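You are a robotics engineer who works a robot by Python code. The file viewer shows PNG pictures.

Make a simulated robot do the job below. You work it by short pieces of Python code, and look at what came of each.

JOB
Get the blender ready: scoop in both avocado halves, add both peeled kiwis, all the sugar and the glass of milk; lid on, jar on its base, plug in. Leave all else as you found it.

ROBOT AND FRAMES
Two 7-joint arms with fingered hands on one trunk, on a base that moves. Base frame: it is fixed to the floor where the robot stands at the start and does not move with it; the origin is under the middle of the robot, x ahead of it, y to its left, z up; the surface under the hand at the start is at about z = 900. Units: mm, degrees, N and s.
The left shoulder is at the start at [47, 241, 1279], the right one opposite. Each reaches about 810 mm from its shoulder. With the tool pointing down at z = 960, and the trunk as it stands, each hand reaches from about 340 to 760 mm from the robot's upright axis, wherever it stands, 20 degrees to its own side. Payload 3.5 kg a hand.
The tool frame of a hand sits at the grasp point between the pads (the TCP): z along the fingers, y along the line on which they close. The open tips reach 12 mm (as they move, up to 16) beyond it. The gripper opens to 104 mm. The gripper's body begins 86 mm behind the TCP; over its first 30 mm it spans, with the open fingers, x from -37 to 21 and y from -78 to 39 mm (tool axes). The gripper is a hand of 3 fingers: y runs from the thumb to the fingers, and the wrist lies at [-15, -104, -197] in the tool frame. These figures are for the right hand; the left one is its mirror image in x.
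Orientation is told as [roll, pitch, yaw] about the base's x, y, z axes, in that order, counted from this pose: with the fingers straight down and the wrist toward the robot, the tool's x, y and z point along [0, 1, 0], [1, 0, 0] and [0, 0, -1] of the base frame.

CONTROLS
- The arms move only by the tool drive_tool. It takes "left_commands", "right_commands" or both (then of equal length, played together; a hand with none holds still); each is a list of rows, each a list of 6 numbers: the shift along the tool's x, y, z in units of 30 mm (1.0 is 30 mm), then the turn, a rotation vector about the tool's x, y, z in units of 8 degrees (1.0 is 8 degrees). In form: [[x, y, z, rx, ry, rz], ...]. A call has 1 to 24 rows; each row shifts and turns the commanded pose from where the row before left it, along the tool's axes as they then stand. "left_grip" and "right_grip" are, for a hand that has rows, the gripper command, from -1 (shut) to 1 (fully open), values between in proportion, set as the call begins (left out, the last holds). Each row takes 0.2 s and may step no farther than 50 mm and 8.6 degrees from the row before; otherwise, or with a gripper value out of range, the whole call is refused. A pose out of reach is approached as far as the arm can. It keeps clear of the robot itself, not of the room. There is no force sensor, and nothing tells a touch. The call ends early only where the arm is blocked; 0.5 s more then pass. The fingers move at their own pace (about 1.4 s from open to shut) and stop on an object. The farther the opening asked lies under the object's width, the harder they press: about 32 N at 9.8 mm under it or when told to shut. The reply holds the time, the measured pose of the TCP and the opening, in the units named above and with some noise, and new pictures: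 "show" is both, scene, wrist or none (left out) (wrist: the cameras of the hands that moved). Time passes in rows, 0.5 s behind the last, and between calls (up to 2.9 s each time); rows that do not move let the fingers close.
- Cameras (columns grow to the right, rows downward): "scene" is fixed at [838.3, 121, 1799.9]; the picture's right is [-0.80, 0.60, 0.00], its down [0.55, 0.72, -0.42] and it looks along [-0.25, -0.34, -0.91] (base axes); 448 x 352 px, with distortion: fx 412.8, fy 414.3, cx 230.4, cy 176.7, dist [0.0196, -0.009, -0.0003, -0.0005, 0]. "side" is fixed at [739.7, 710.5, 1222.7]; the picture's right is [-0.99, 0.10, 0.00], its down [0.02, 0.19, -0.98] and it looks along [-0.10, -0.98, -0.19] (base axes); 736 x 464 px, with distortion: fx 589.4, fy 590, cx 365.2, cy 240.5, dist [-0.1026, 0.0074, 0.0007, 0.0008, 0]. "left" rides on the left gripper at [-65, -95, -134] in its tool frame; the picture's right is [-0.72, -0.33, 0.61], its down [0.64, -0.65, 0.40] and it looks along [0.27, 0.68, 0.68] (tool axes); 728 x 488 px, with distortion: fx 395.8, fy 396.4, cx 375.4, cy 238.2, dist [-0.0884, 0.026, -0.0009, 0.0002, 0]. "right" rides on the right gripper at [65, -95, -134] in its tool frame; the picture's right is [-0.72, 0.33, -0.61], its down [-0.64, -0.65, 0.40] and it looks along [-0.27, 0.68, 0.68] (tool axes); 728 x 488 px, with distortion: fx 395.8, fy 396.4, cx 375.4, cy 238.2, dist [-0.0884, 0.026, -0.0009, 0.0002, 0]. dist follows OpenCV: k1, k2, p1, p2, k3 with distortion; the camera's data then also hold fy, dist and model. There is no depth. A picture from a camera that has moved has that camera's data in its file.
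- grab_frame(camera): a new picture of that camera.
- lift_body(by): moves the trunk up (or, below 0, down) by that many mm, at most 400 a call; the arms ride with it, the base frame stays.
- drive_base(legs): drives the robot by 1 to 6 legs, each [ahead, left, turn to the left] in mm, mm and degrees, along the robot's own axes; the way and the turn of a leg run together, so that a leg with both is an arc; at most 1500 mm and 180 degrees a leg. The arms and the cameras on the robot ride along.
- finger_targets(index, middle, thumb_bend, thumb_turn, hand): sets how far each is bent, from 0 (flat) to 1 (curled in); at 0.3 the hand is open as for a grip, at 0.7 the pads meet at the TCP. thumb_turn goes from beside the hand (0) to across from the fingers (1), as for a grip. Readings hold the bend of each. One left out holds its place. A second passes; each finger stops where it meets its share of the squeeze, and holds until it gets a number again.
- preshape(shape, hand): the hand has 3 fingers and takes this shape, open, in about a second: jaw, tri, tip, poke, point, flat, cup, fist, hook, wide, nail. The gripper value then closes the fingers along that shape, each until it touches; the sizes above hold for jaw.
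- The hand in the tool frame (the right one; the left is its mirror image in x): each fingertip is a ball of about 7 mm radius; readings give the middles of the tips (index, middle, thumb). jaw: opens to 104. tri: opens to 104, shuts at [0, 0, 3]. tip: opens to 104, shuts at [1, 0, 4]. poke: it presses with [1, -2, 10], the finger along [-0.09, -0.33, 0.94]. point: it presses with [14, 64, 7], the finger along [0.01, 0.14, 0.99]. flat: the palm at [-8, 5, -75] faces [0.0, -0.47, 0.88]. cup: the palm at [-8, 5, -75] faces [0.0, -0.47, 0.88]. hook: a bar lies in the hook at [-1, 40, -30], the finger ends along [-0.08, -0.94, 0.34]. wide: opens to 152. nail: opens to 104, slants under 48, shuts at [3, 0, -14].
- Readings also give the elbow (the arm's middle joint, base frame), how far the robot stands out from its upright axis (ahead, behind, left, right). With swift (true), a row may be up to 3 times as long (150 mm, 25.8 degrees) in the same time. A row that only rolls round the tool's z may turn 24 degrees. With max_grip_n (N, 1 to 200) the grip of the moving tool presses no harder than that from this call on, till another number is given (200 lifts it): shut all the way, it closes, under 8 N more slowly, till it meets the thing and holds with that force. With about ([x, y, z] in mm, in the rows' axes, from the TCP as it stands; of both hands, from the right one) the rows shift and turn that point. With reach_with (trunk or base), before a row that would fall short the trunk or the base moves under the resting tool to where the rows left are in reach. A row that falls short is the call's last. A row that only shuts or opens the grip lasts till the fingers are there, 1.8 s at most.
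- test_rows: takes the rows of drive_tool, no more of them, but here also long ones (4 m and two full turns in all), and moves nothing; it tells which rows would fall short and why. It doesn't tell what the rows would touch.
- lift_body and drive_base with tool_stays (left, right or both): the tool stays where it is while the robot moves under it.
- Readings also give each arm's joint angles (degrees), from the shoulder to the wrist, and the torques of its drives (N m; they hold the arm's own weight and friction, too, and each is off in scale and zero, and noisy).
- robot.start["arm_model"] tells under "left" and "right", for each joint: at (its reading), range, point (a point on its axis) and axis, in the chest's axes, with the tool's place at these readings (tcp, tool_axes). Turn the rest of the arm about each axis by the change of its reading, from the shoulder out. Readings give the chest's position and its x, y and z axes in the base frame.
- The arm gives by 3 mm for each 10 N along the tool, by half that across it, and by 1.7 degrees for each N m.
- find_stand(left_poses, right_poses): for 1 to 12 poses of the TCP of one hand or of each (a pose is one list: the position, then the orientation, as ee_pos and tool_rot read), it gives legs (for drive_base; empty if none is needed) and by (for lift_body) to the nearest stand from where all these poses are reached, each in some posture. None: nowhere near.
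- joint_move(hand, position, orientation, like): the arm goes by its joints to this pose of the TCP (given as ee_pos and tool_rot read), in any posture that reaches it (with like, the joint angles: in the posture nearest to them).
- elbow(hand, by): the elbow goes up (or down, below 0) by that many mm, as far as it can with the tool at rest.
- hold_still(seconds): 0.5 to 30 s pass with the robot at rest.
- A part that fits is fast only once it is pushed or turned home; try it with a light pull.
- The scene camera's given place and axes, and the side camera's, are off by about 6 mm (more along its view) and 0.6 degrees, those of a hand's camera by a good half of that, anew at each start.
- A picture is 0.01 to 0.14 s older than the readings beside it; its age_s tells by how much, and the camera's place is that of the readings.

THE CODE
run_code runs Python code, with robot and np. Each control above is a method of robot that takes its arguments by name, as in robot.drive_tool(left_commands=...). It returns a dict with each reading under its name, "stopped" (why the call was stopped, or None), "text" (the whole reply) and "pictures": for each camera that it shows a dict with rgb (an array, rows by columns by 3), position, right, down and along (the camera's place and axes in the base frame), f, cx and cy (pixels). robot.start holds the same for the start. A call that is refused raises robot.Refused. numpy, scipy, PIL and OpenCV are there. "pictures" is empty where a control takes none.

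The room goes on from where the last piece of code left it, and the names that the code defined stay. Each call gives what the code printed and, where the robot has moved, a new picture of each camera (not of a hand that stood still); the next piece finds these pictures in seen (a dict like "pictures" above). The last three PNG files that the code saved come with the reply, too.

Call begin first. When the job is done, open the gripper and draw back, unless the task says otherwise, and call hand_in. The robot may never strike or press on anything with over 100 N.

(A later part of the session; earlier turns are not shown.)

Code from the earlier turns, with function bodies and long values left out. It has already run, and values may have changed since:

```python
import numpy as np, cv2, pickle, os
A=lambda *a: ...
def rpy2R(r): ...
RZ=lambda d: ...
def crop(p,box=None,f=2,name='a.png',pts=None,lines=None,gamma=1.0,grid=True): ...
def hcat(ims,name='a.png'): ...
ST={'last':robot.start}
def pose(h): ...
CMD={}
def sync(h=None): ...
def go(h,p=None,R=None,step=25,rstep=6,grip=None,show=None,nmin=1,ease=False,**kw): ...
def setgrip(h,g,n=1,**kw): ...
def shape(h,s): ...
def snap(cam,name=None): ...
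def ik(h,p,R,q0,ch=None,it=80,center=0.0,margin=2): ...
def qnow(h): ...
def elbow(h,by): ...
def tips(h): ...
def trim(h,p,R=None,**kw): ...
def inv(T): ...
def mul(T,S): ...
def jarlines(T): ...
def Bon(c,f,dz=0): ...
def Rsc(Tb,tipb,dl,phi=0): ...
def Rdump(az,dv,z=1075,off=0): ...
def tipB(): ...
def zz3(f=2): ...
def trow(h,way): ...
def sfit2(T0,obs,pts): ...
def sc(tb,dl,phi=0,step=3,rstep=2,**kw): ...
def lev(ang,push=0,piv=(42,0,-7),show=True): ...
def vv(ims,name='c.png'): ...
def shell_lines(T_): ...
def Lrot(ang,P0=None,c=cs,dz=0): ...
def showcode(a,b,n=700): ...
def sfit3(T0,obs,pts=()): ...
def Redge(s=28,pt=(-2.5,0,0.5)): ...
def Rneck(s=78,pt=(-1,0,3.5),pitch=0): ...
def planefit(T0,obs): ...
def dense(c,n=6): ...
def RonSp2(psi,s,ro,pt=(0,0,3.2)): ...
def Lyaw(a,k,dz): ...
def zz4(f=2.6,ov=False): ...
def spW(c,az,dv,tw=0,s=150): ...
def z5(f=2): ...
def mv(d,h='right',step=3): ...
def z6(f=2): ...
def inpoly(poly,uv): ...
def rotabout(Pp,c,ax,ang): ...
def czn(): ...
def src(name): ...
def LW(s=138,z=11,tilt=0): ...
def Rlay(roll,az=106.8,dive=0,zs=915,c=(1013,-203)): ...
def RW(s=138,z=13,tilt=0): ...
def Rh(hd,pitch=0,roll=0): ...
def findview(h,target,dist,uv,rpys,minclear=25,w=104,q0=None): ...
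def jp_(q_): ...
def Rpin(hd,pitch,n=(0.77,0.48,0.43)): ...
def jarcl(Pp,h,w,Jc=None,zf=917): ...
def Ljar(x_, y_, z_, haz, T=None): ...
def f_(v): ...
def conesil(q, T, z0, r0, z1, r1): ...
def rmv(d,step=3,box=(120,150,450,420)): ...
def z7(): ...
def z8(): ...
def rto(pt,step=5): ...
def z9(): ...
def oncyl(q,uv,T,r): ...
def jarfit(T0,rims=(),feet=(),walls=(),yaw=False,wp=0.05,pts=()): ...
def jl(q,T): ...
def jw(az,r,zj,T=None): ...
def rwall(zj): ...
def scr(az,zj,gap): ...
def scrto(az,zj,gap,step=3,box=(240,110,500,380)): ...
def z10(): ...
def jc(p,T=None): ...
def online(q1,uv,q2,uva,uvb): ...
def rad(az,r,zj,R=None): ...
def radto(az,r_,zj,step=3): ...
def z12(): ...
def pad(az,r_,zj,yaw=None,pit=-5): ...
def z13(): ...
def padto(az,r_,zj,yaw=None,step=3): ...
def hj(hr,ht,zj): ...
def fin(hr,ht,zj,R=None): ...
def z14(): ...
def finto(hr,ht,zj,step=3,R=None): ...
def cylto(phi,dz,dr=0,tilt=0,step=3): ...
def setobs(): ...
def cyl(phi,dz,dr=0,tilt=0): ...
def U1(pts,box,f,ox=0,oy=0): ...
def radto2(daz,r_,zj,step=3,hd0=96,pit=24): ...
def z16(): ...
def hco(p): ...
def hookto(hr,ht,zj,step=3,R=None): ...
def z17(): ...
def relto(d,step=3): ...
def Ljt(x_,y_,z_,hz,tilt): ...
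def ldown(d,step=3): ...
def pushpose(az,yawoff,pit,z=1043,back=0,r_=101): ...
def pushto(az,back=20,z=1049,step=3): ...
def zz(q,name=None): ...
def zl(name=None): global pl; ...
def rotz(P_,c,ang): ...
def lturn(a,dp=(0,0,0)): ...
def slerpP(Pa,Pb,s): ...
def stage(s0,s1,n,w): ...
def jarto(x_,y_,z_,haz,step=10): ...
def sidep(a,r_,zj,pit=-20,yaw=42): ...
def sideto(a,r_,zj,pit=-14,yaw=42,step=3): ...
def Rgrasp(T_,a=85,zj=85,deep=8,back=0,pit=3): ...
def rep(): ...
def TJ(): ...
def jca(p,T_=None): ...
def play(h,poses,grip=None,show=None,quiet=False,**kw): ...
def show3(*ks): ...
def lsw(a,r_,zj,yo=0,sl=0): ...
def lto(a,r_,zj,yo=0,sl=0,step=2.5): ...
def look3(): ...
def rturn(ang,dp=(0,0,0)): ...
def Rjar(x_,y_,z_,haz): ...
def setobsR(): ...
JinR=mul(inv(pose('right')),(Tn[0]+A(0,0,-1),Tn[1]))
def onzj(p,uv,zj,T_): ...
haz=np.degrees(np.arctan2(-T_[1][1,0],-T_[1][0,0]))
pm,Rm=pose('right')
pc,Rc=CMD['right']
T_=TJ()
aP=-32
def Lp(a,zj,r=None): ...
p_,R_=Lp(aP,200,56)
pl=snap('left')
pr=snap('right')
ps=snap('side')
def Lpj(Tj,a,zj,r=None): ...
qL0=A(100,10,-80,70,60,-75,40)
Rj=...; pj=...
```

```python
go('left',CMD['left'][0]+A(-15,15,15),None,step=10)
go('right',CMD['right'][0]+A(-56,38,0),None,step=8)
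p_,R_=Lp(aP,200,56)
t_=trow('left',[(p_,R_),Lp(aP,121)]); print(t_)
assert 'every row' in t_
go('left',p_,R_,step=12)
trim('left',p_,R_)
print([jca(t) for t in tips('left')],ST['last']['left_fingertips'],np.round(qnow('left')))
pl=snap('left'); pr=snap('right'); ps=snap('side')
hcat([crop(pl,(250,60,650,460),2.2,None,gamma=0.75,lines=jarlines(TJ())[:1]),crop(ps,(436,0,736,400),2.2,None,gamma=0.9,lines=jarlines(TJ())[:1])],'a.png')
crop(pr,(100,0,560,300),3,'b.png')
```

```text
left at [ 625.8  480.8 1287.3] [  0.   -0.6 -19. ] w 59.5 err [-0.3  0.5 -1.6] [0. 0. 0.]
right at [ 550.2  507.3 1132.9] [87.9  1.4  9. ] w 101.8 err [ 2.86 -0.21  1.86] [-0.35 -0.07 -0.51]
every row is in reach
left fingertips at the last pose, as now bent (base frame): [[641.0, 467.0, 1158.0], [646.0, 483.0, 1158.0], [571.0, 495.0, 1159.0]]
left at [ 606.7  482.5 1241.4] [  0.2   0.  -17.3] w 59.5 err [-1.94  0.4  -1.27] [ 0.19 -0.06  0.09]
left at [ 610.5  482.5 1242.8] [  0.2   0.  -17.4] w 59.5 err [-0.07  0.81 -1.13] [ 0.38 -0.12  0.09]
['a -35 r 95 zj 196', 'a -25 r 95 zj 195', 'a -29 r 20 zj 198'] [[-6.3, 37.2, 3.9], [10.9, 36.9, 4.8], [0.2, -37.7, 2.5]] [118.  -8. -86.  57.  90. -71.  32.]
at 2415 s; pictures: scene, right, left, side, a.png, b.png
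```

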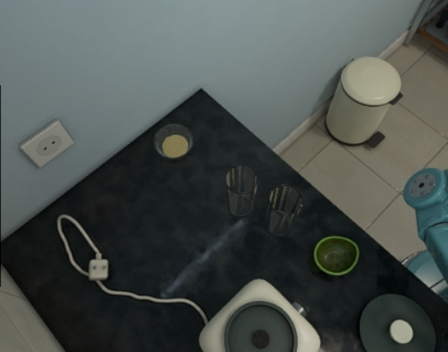

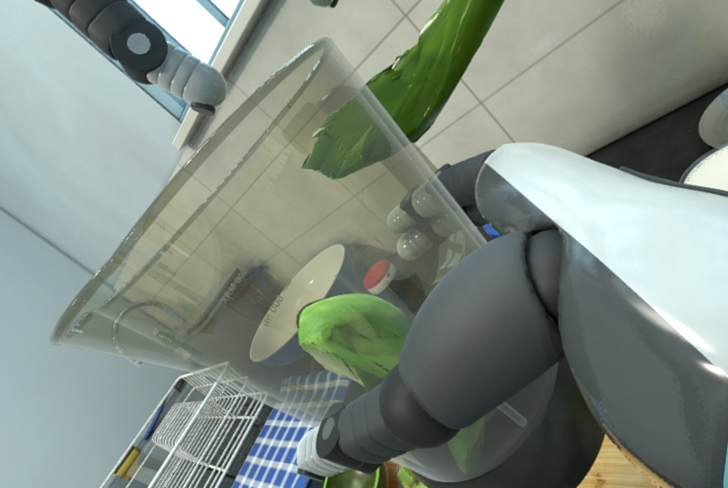

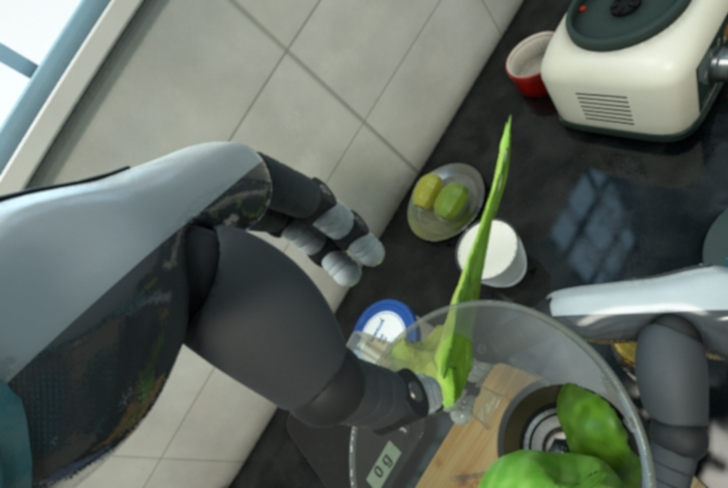

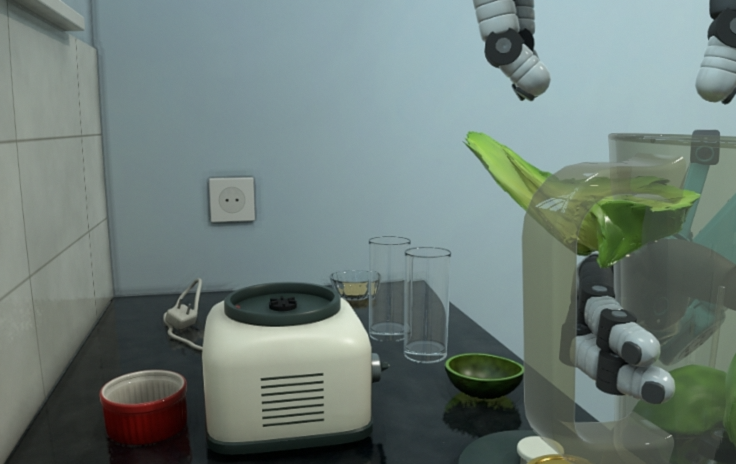

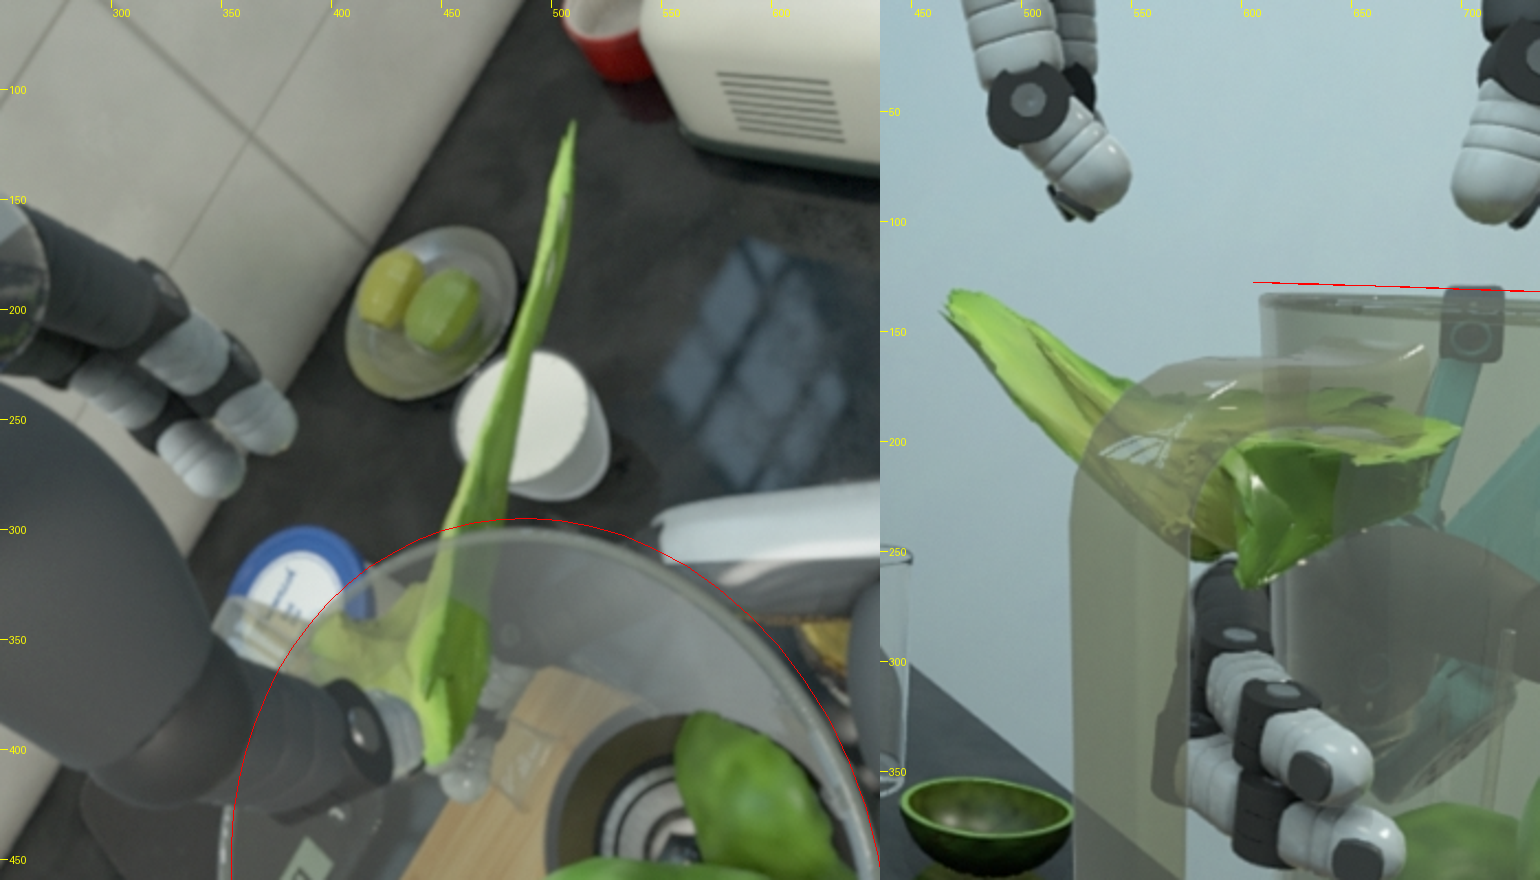

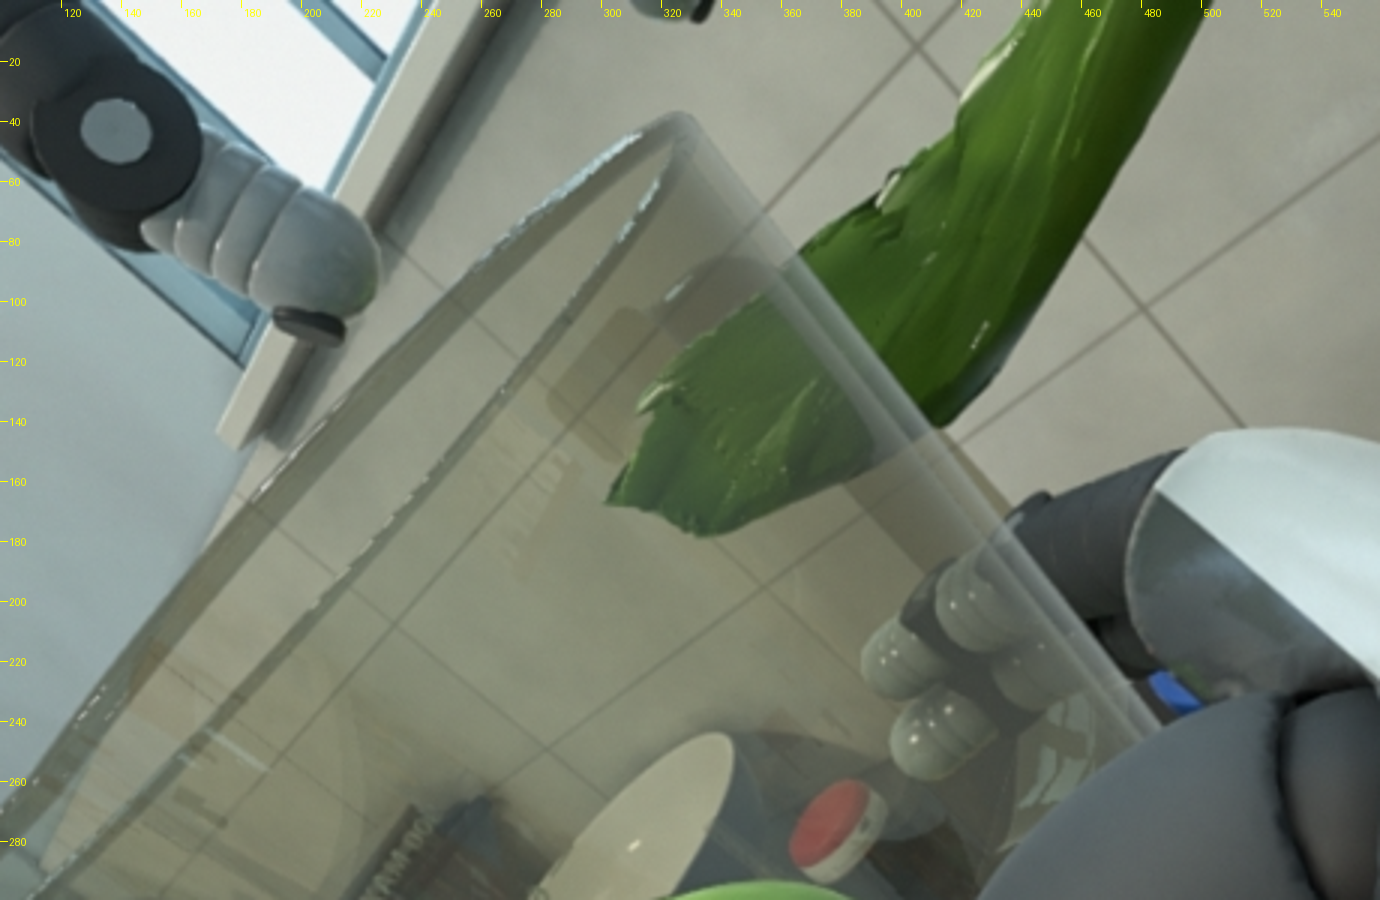

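```python
aP=-35
offL=pose('left')[0]-CMD['left'][0]; offLR=CMD['left'][1]@pose('left')[1].T
def lgo(a,zj,r,step=6,**kw):
    p_,R_=Lp(a,zj,r); return go('left',p_-offL,offLR@R_,step=step,rstep=2,**kw)
def lk(tag=''):
    r=ST['last']
    print(tag,'L',r['left_joint torques'],'R',r['right_joint torques'],'Ldev',(pose('left')[0]-CMD['left'][0]-offL).round(1),'Rdev',(pose('right')[0]-pR0).round(1),'tips',[jca(t) for t in tips('left')],'w',r['left_gripper_width'])
    global pl,pr,ps
    ps=snap('side'); pr=snap('right'); pl=snap('left')
    return crop(ps,(450,40,736,320),2.1,None,gamma=0.8,grid=False),crop(pr,(220,0,520,260),2.0,None,gamma=0.8,grid=False),crop(pl,(290,130,560,400),2.2,None,gamma=0.75,grid=False)
pR0=pose('right')[0]
k0=lk('start')
lgo(aP,150,54,quiet=True); k1=lk()
lgo(aP,128,53,step=4,quiet=True); k2=lk()
show3(k1,k2)
```

```text
start L [14.33, 2.35, 5.06, -1.79, -0.26, 0.47, -0.06] R [9.53, 2.46, 4.13, 6.29, 0.38, 2.19, 0.09] Ldev [0. 0. 0.] Rdev [0. 0. 0.] tips ['a -35 r 95 zj 196', 'a -25 r 95 zj 195', 'a -29 r 20 zj 198'] w 59.5
 L [13.48, 2.27, 5.34, -1.73, -0.33, 0.59, -0.06] R [9.53, 2.87, 3.94, 6.21, 0.39, 2.22, 0.11] Ldev [-1.9 -1.2  1.3] Rdev [-0.1  0.   0.1] tips ['a -40 r 90 zj 147', 'a -29 r 90 zj 146', 'a -41 r 15 zj 149'] w 59.5
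 L [13.85, 1.57, 5.18, -1.17, -0.36, 0.57, 0.04] R [9.71, 2.99, 3.6, 6.52, 0.38, 2.2, 0.04] Ldev [ 0.8 -0.6 -1.2] Rdev [-0.1  0.1  0.1] tips ['a -39 r 91 zj 122', 'a -28 r 91 zj 121', 'a -36 r 16 zj 125'] w 59.5
at 2419 s; pictures: scene, left, side, a.png, b.png, c.png
```

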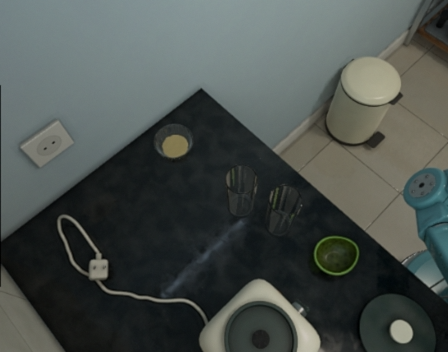

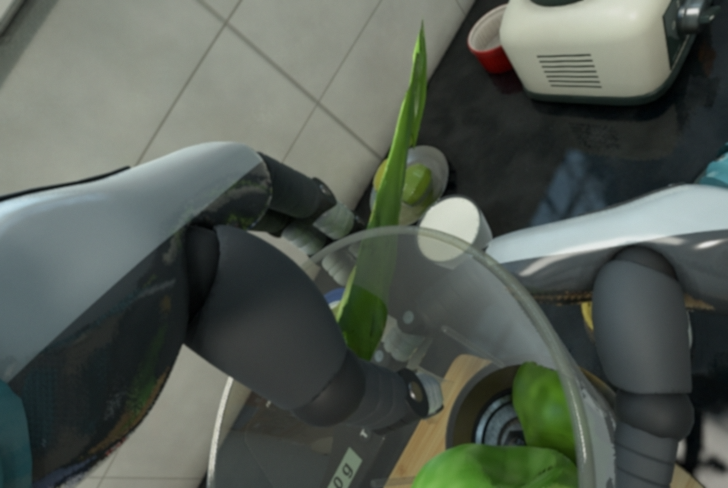

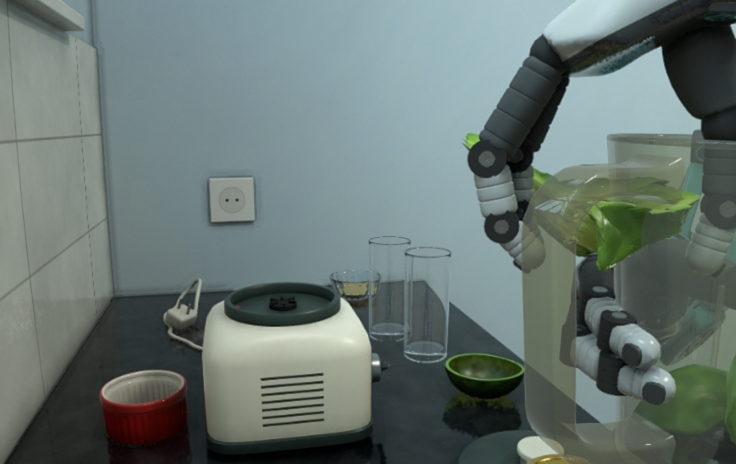

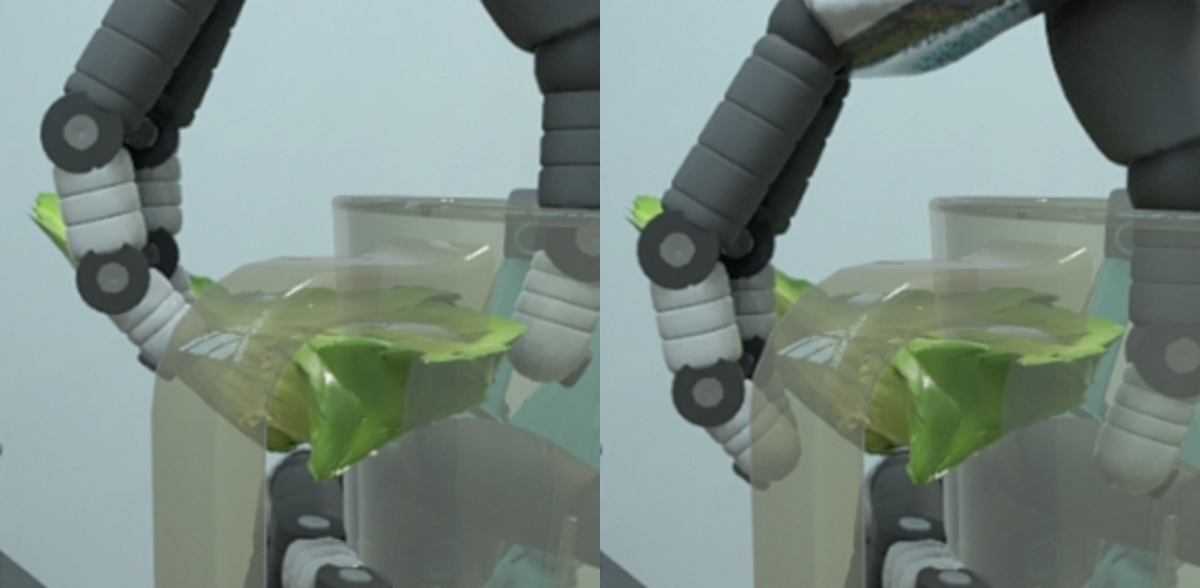

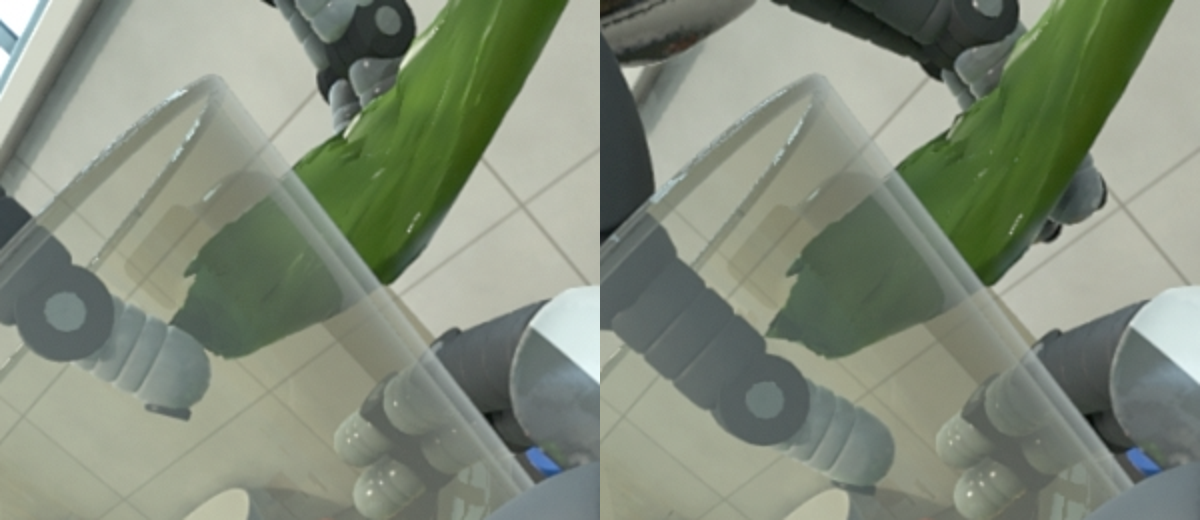

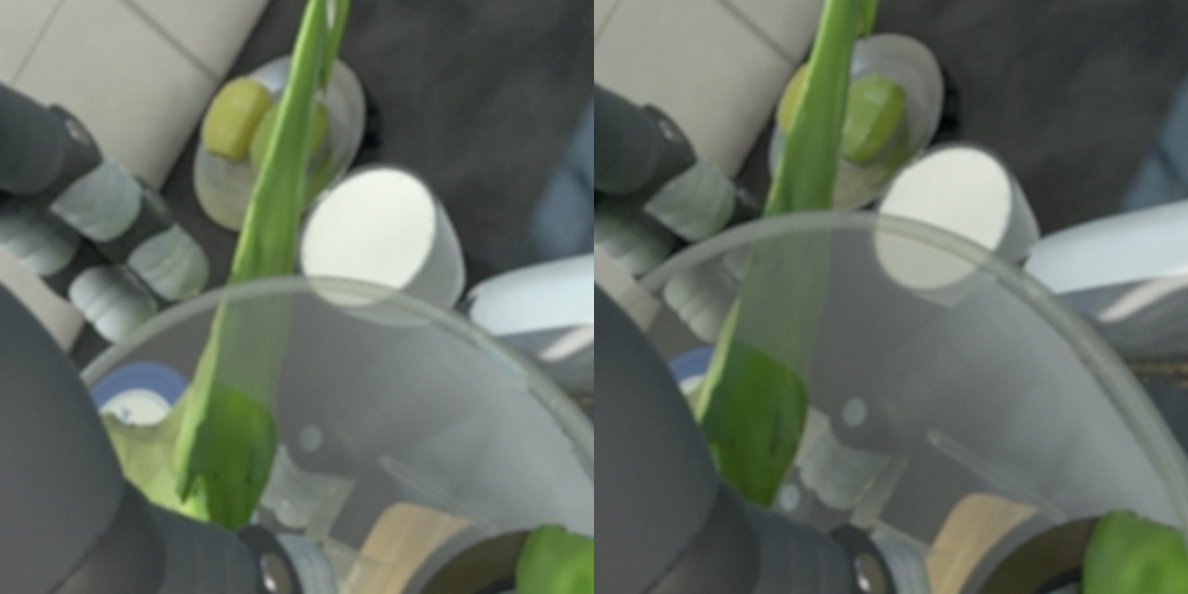

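```python
lgo(aP,124,53,step=3,quiet=True)
setgrip('left',30/52-1,2,max_grip_n=25); k1=lk()
setgrip('left',6/52-1,3,max_grip_n=25); k2=lk()
print(ST['last']['left_fingertips'])
show3(k1,k2)
```

```text
left at [ 606.8  479.3 1166.6] [ -0.1   0.2 -20.3] w 30.6 err [ 0.95  0.2  -0.88] [0.36 0.1  0.18]
 L [14.71, 2.17, 5.97, -0.55, -0.2, 0.5, -0.03] R [8.98, 2.48, 4.58, 6.06, 0.35, 2.09, 0.12] Ldev [ 1.  -0.6  0.3] Rdev [0.  0.3 0.3] tips ['a -39 r 78 zj 121', 'a -27 r 77 zj 121', 'a -37 r 31 zj 122'] w 30.6
left at [ 606.2  480.7 1165.4] [ -0.2   0.2 -20.1] w 6.9 err [ 0.35  1.6  -2.08] [0.26 0.14 0.38]
 L [16.05, 2.58, 6.81, -0.94, -0.47, 0.87, 0.03] R [7.83, 2.39, 3.05, 5.13, 0.35, 1.49, 0.26] Ldev [ 0.4  0.8 -0.9] Rdev [-0.1  0.4  0.7] tips ['a -39 r 67 zj 118', 'a -23 r 62 zj 119', 'a -35 r 42 zj 119'] w 6.9
[[-5.8, 13.6, 4.0], [11.7, 7.7, 3.8], [-1.2, -10.8, 3.9]]
at 2423 s; pictures: scene, left, side, a.png, b.png, c.png
```

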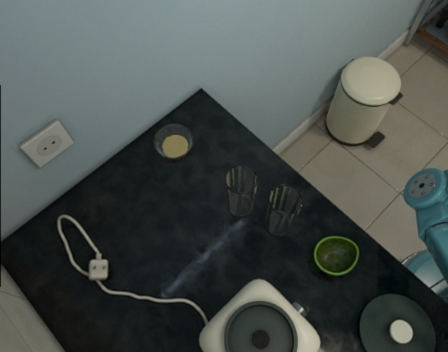

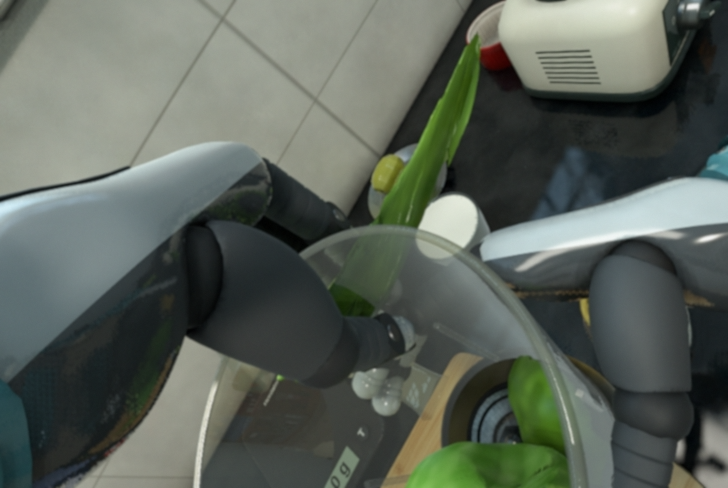

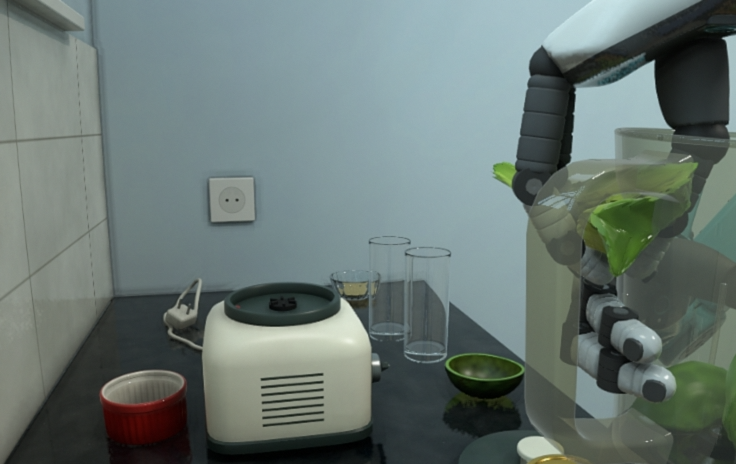

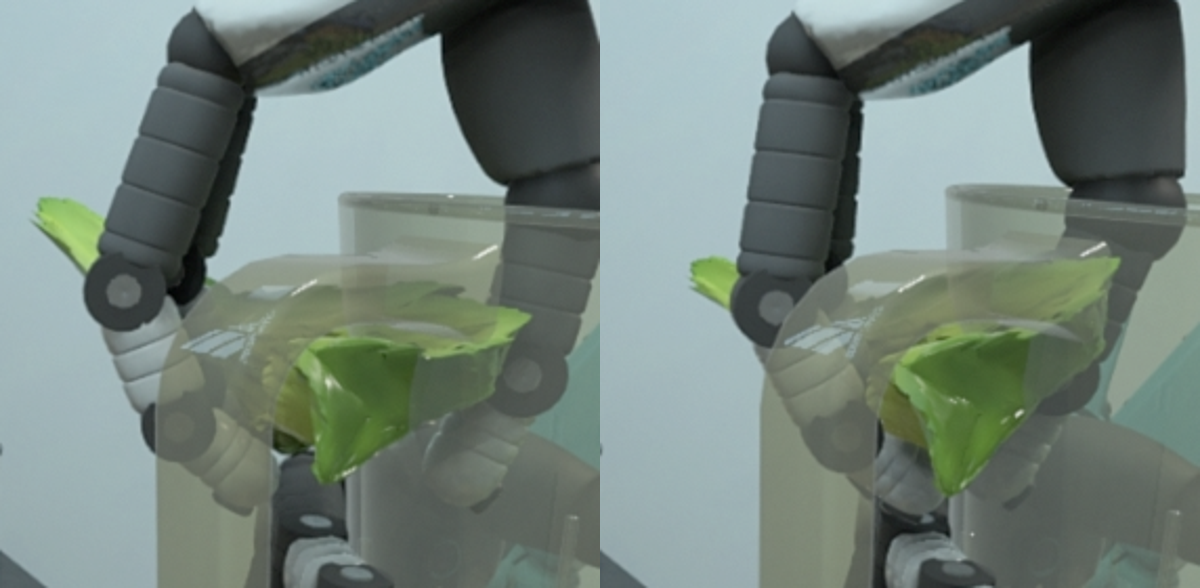

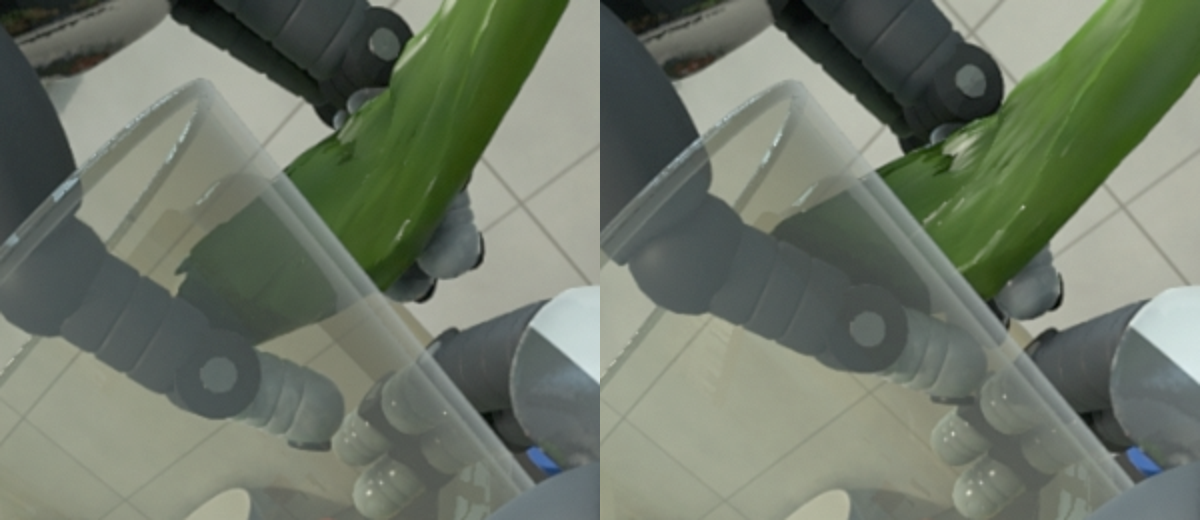

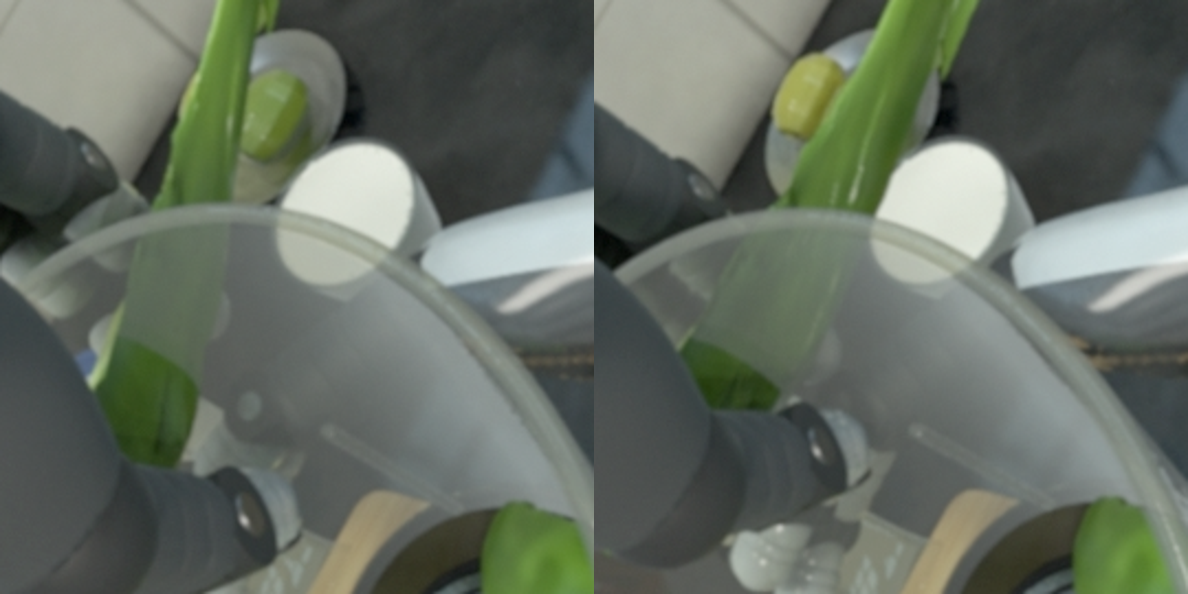

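```python
TJ0=TJ()
def lgo(a,zj,r=None,step=4,**kw):
    r=rwall(min(zj,178)-4)-3 if r is None else r
    p_=jw(haz+a,r,zj,TJ0); R_=rpy2R(A(0,0,haz+a)); return go('left',p_-offL,offLR@R_,step=step,rstep=2,**kw)
ks=[]
for z_ in (136,148):
    lgo(aP,z_,step=3,quiet=True); ks.append(lk(z_))
    if abs(ST['last']['left_joint torques'][0]-14)>20: break
show3(*ks)
```

```text
136 L [17.48, 3.53, 7.28, -1.8, -0.57, 0.71, -0.07] R [7.64, 3.81, 2.75, 3.81, 0.35, 0.99, 0.28] Ldev [ 0.8  1.1 -1.4] Rdev [1.1 2.3 1. ] tips ['a -40 r 67 zj 129', 'a -26 r 64 zj 130', 'a -37 r 40 zj 131'] w 7.0
148 L [16.93, 3.52, 7.14, -1.6, -0.47, 0.6, -0.06] R [6.74, 3.69, 3.18, 4.04, 0.24, 1.25, 0.32] Ldev [-0.2 -0.5  0.2] Rdev [0.8 2.3 1.2] tips ['a -42 r 66 zj 143', 'a -28 r 66 zj 140', 'a -39 r 42 zj 145'] w 5.6
at 2426 s; pictures: scene, left, side, a.png, b.png, c.png
```

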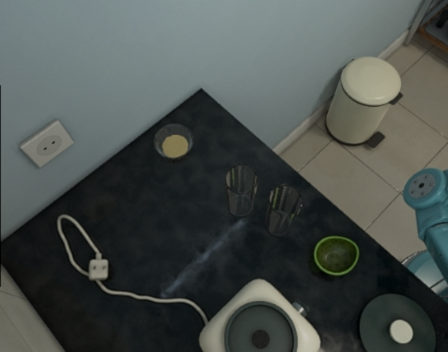

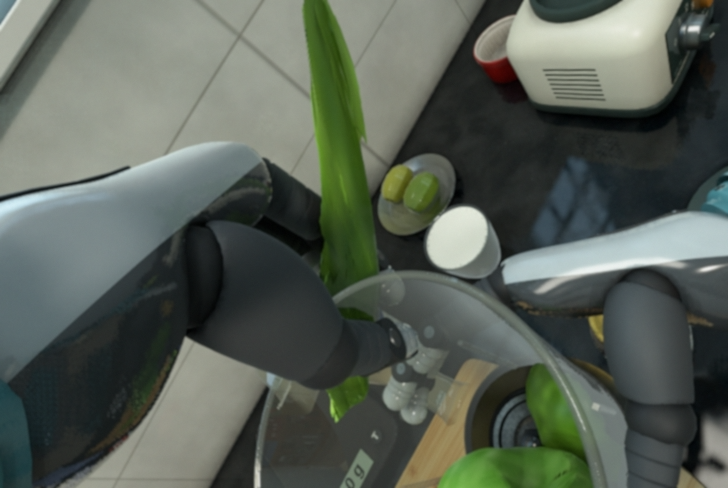

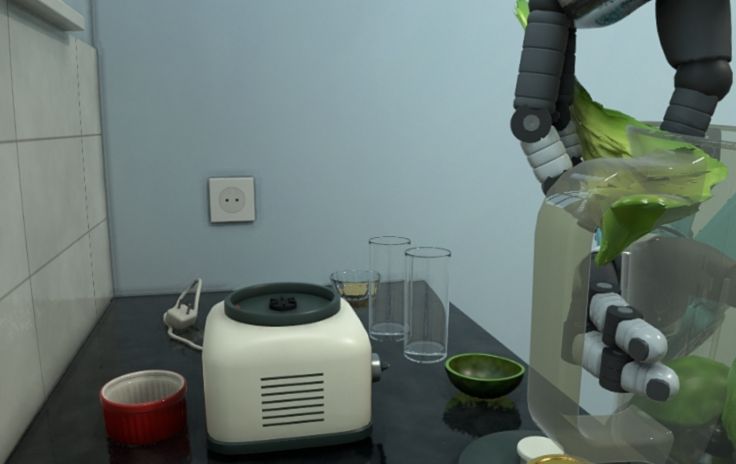

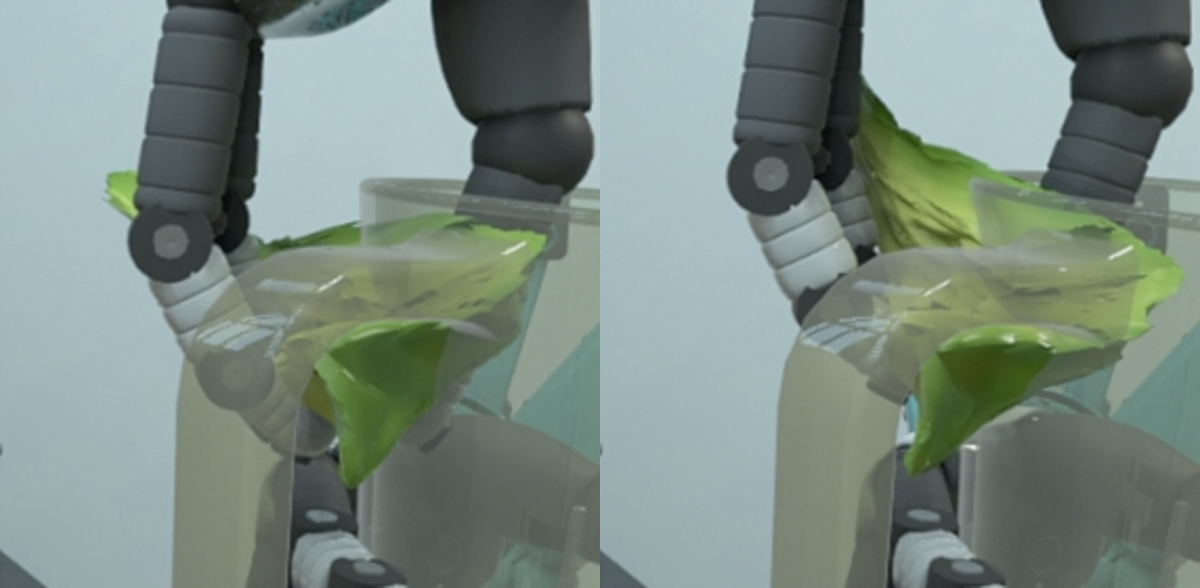

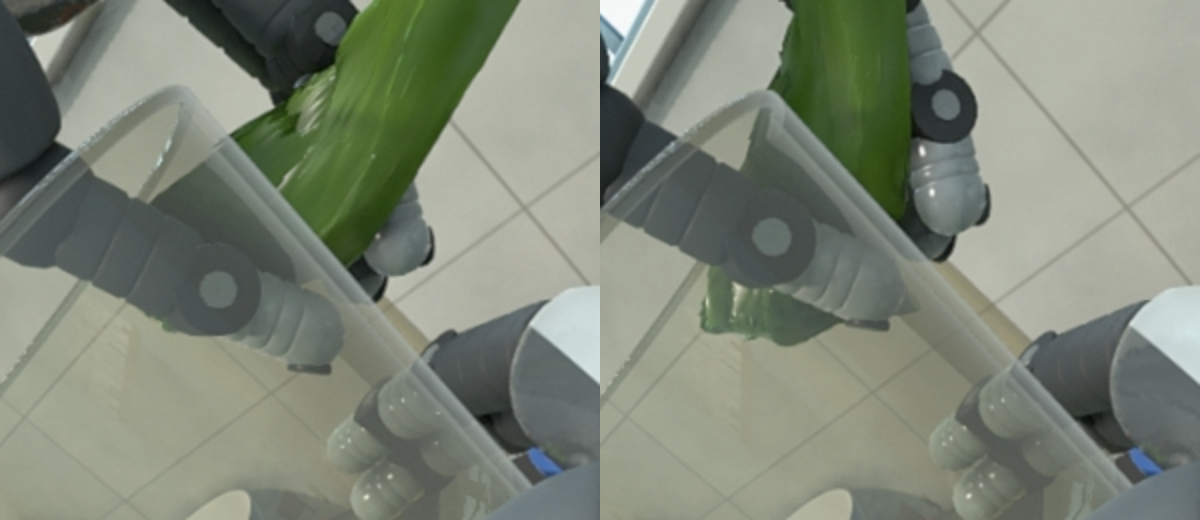

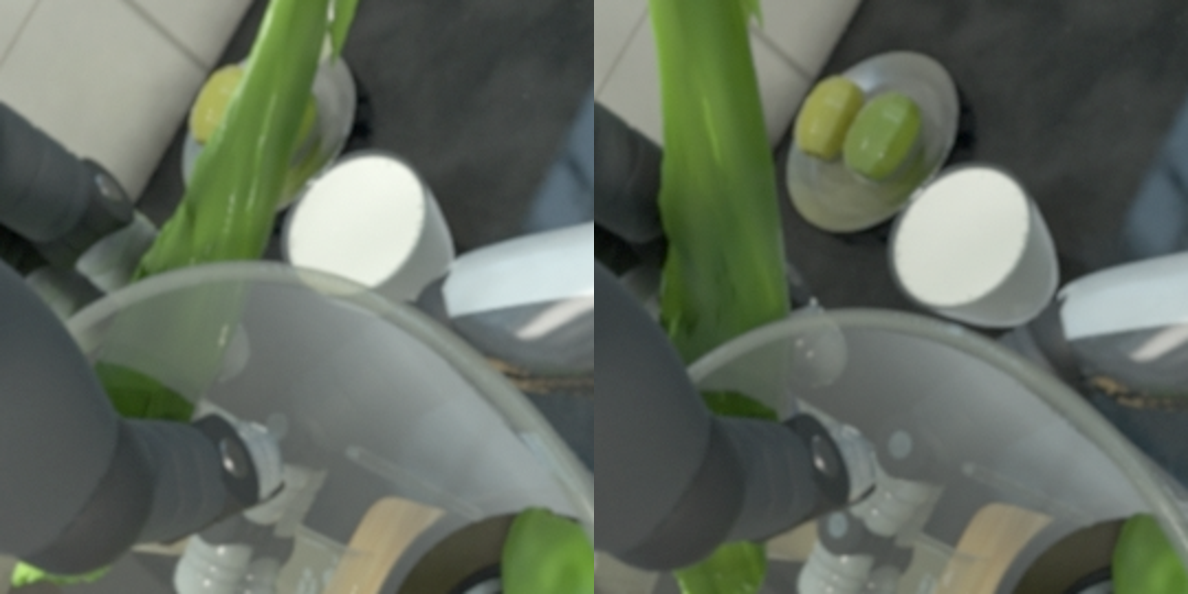

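```python
ks=[]
for z_ in (157,166):
    lgo(aP+1,z_,r=rwall(z_-4)-5,step=3,quiet=True); ks.append(lk(z_))
    if abs(ST['last']['left_joint torques'][0]-14)>18: break
show3(*ks)
```

```text
157 L [16.88, 3.3, 6.7, -1.45, -0.48, 0.45, -0.08] R [7.18, 3.75, 3.58, 4.29, 0.21, 1.46, 0.34] Ldev [ 1.1 -0.4 -0.6] Rdev [0.8 2.5 0.8] tips ['a -41 r 65 zj 152', 'a -26 r 67 zj 150', 'a -38 r 41 zj 154'] w 6.2
166 L [16.87, 3.27, 6.74, -2.35, -0.63, 0.54, -0.12] R [7.74, 3.58, 3.47, 4.39, 0.25, 1.2, 0.4] Ldev [ 0.5  0.6 -0. ] Rdev [0.9 2.3 0.8] tips ['a -41 r 65 zj 162', 'a -25 r 67 zj 159', 'a -36 r 41 zj 163'] w 6.0
at 2428 s; pictures: scene, left, side, a.png, b.png, c.png
```

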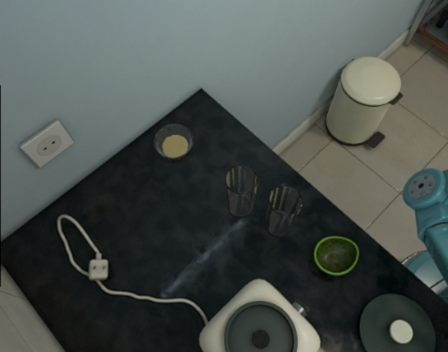

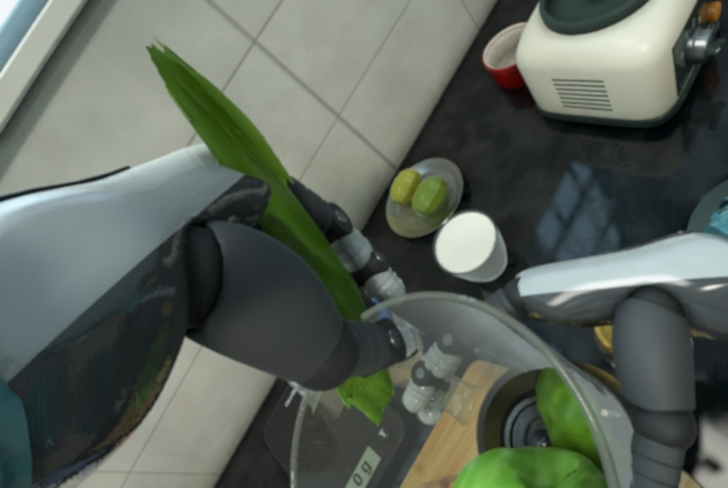

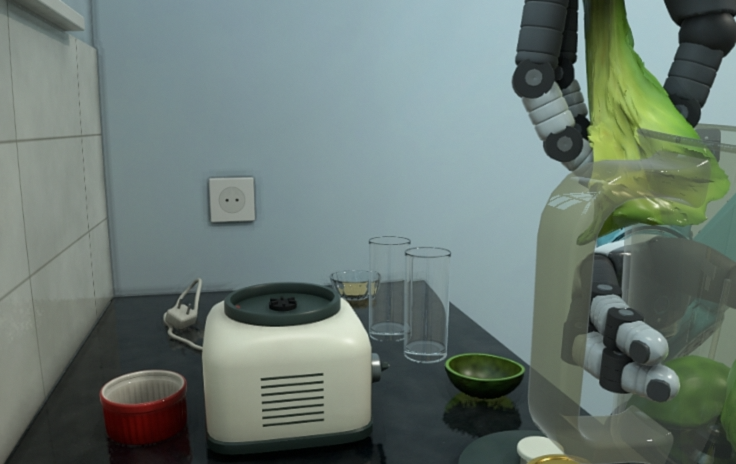

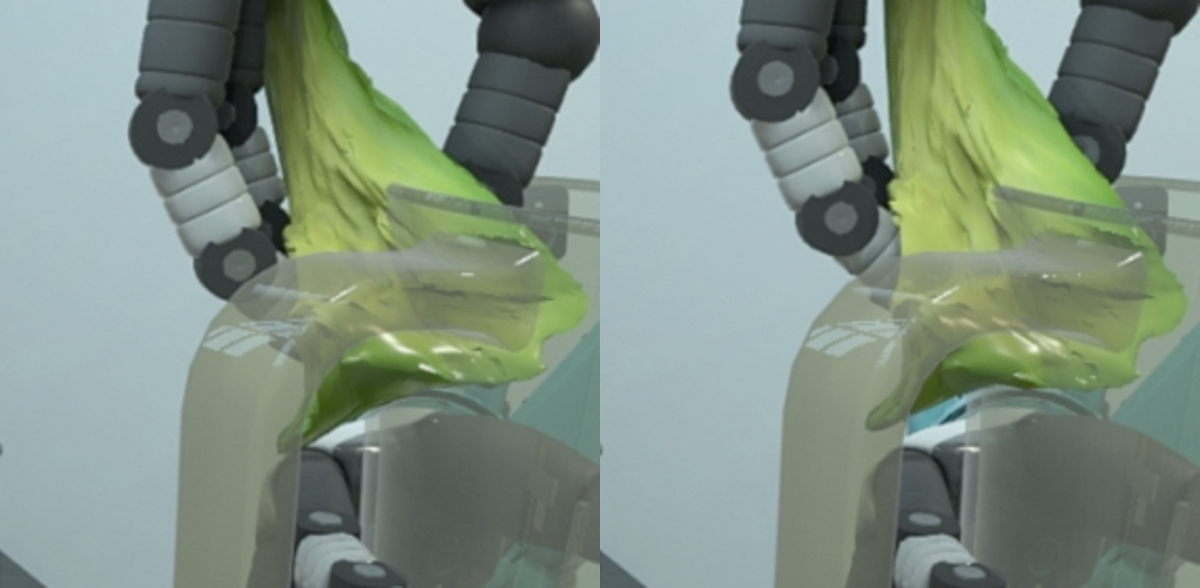

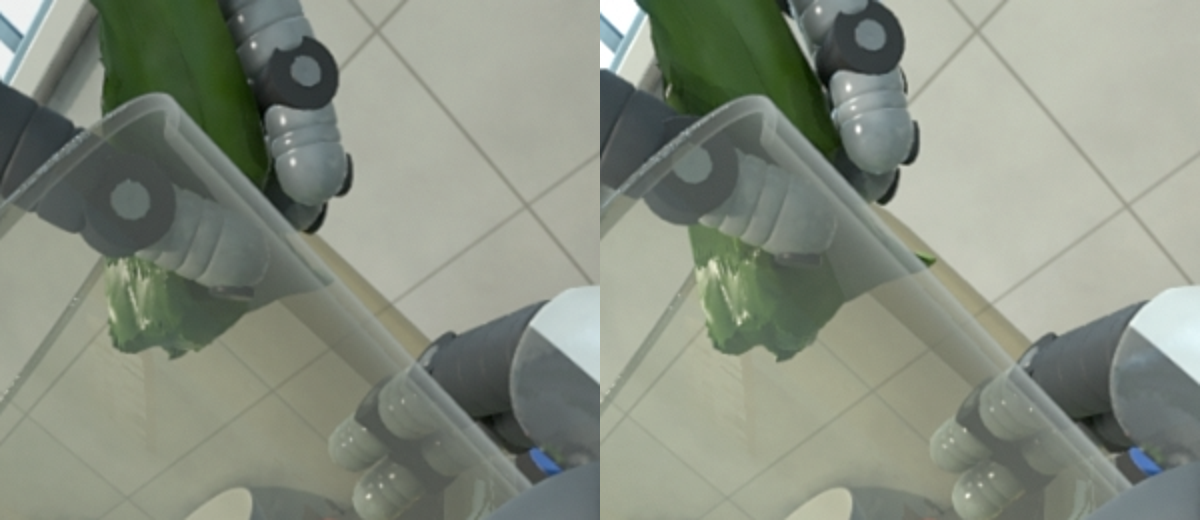

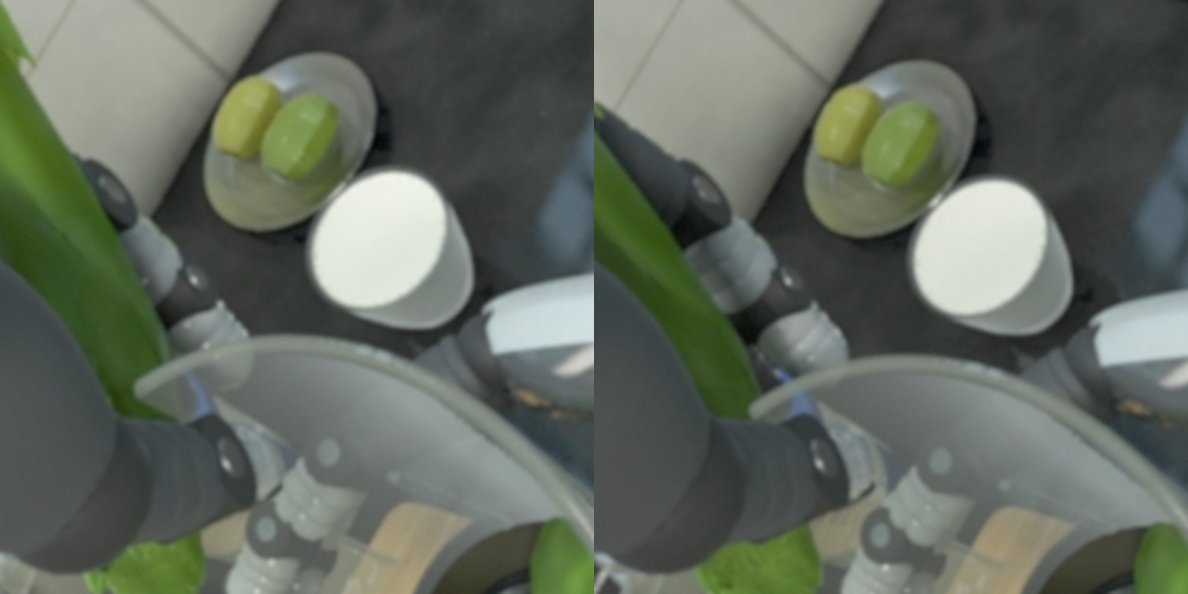

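```python
crop(ps,(500,0,736,300),4,'a.png',gamma=0.8,lines=jarlines(TJ()))
crop(pr,(30,0,480,360),2.8,'b.png',lines=jarlines(TJ()))
crop(pl,(120,20,660,488),2.2,'c.png',gamma=0.7,lines=jarlines(TJ()))
```

```text
at 2428 s; pictures: a.png, b.png, c.png
```

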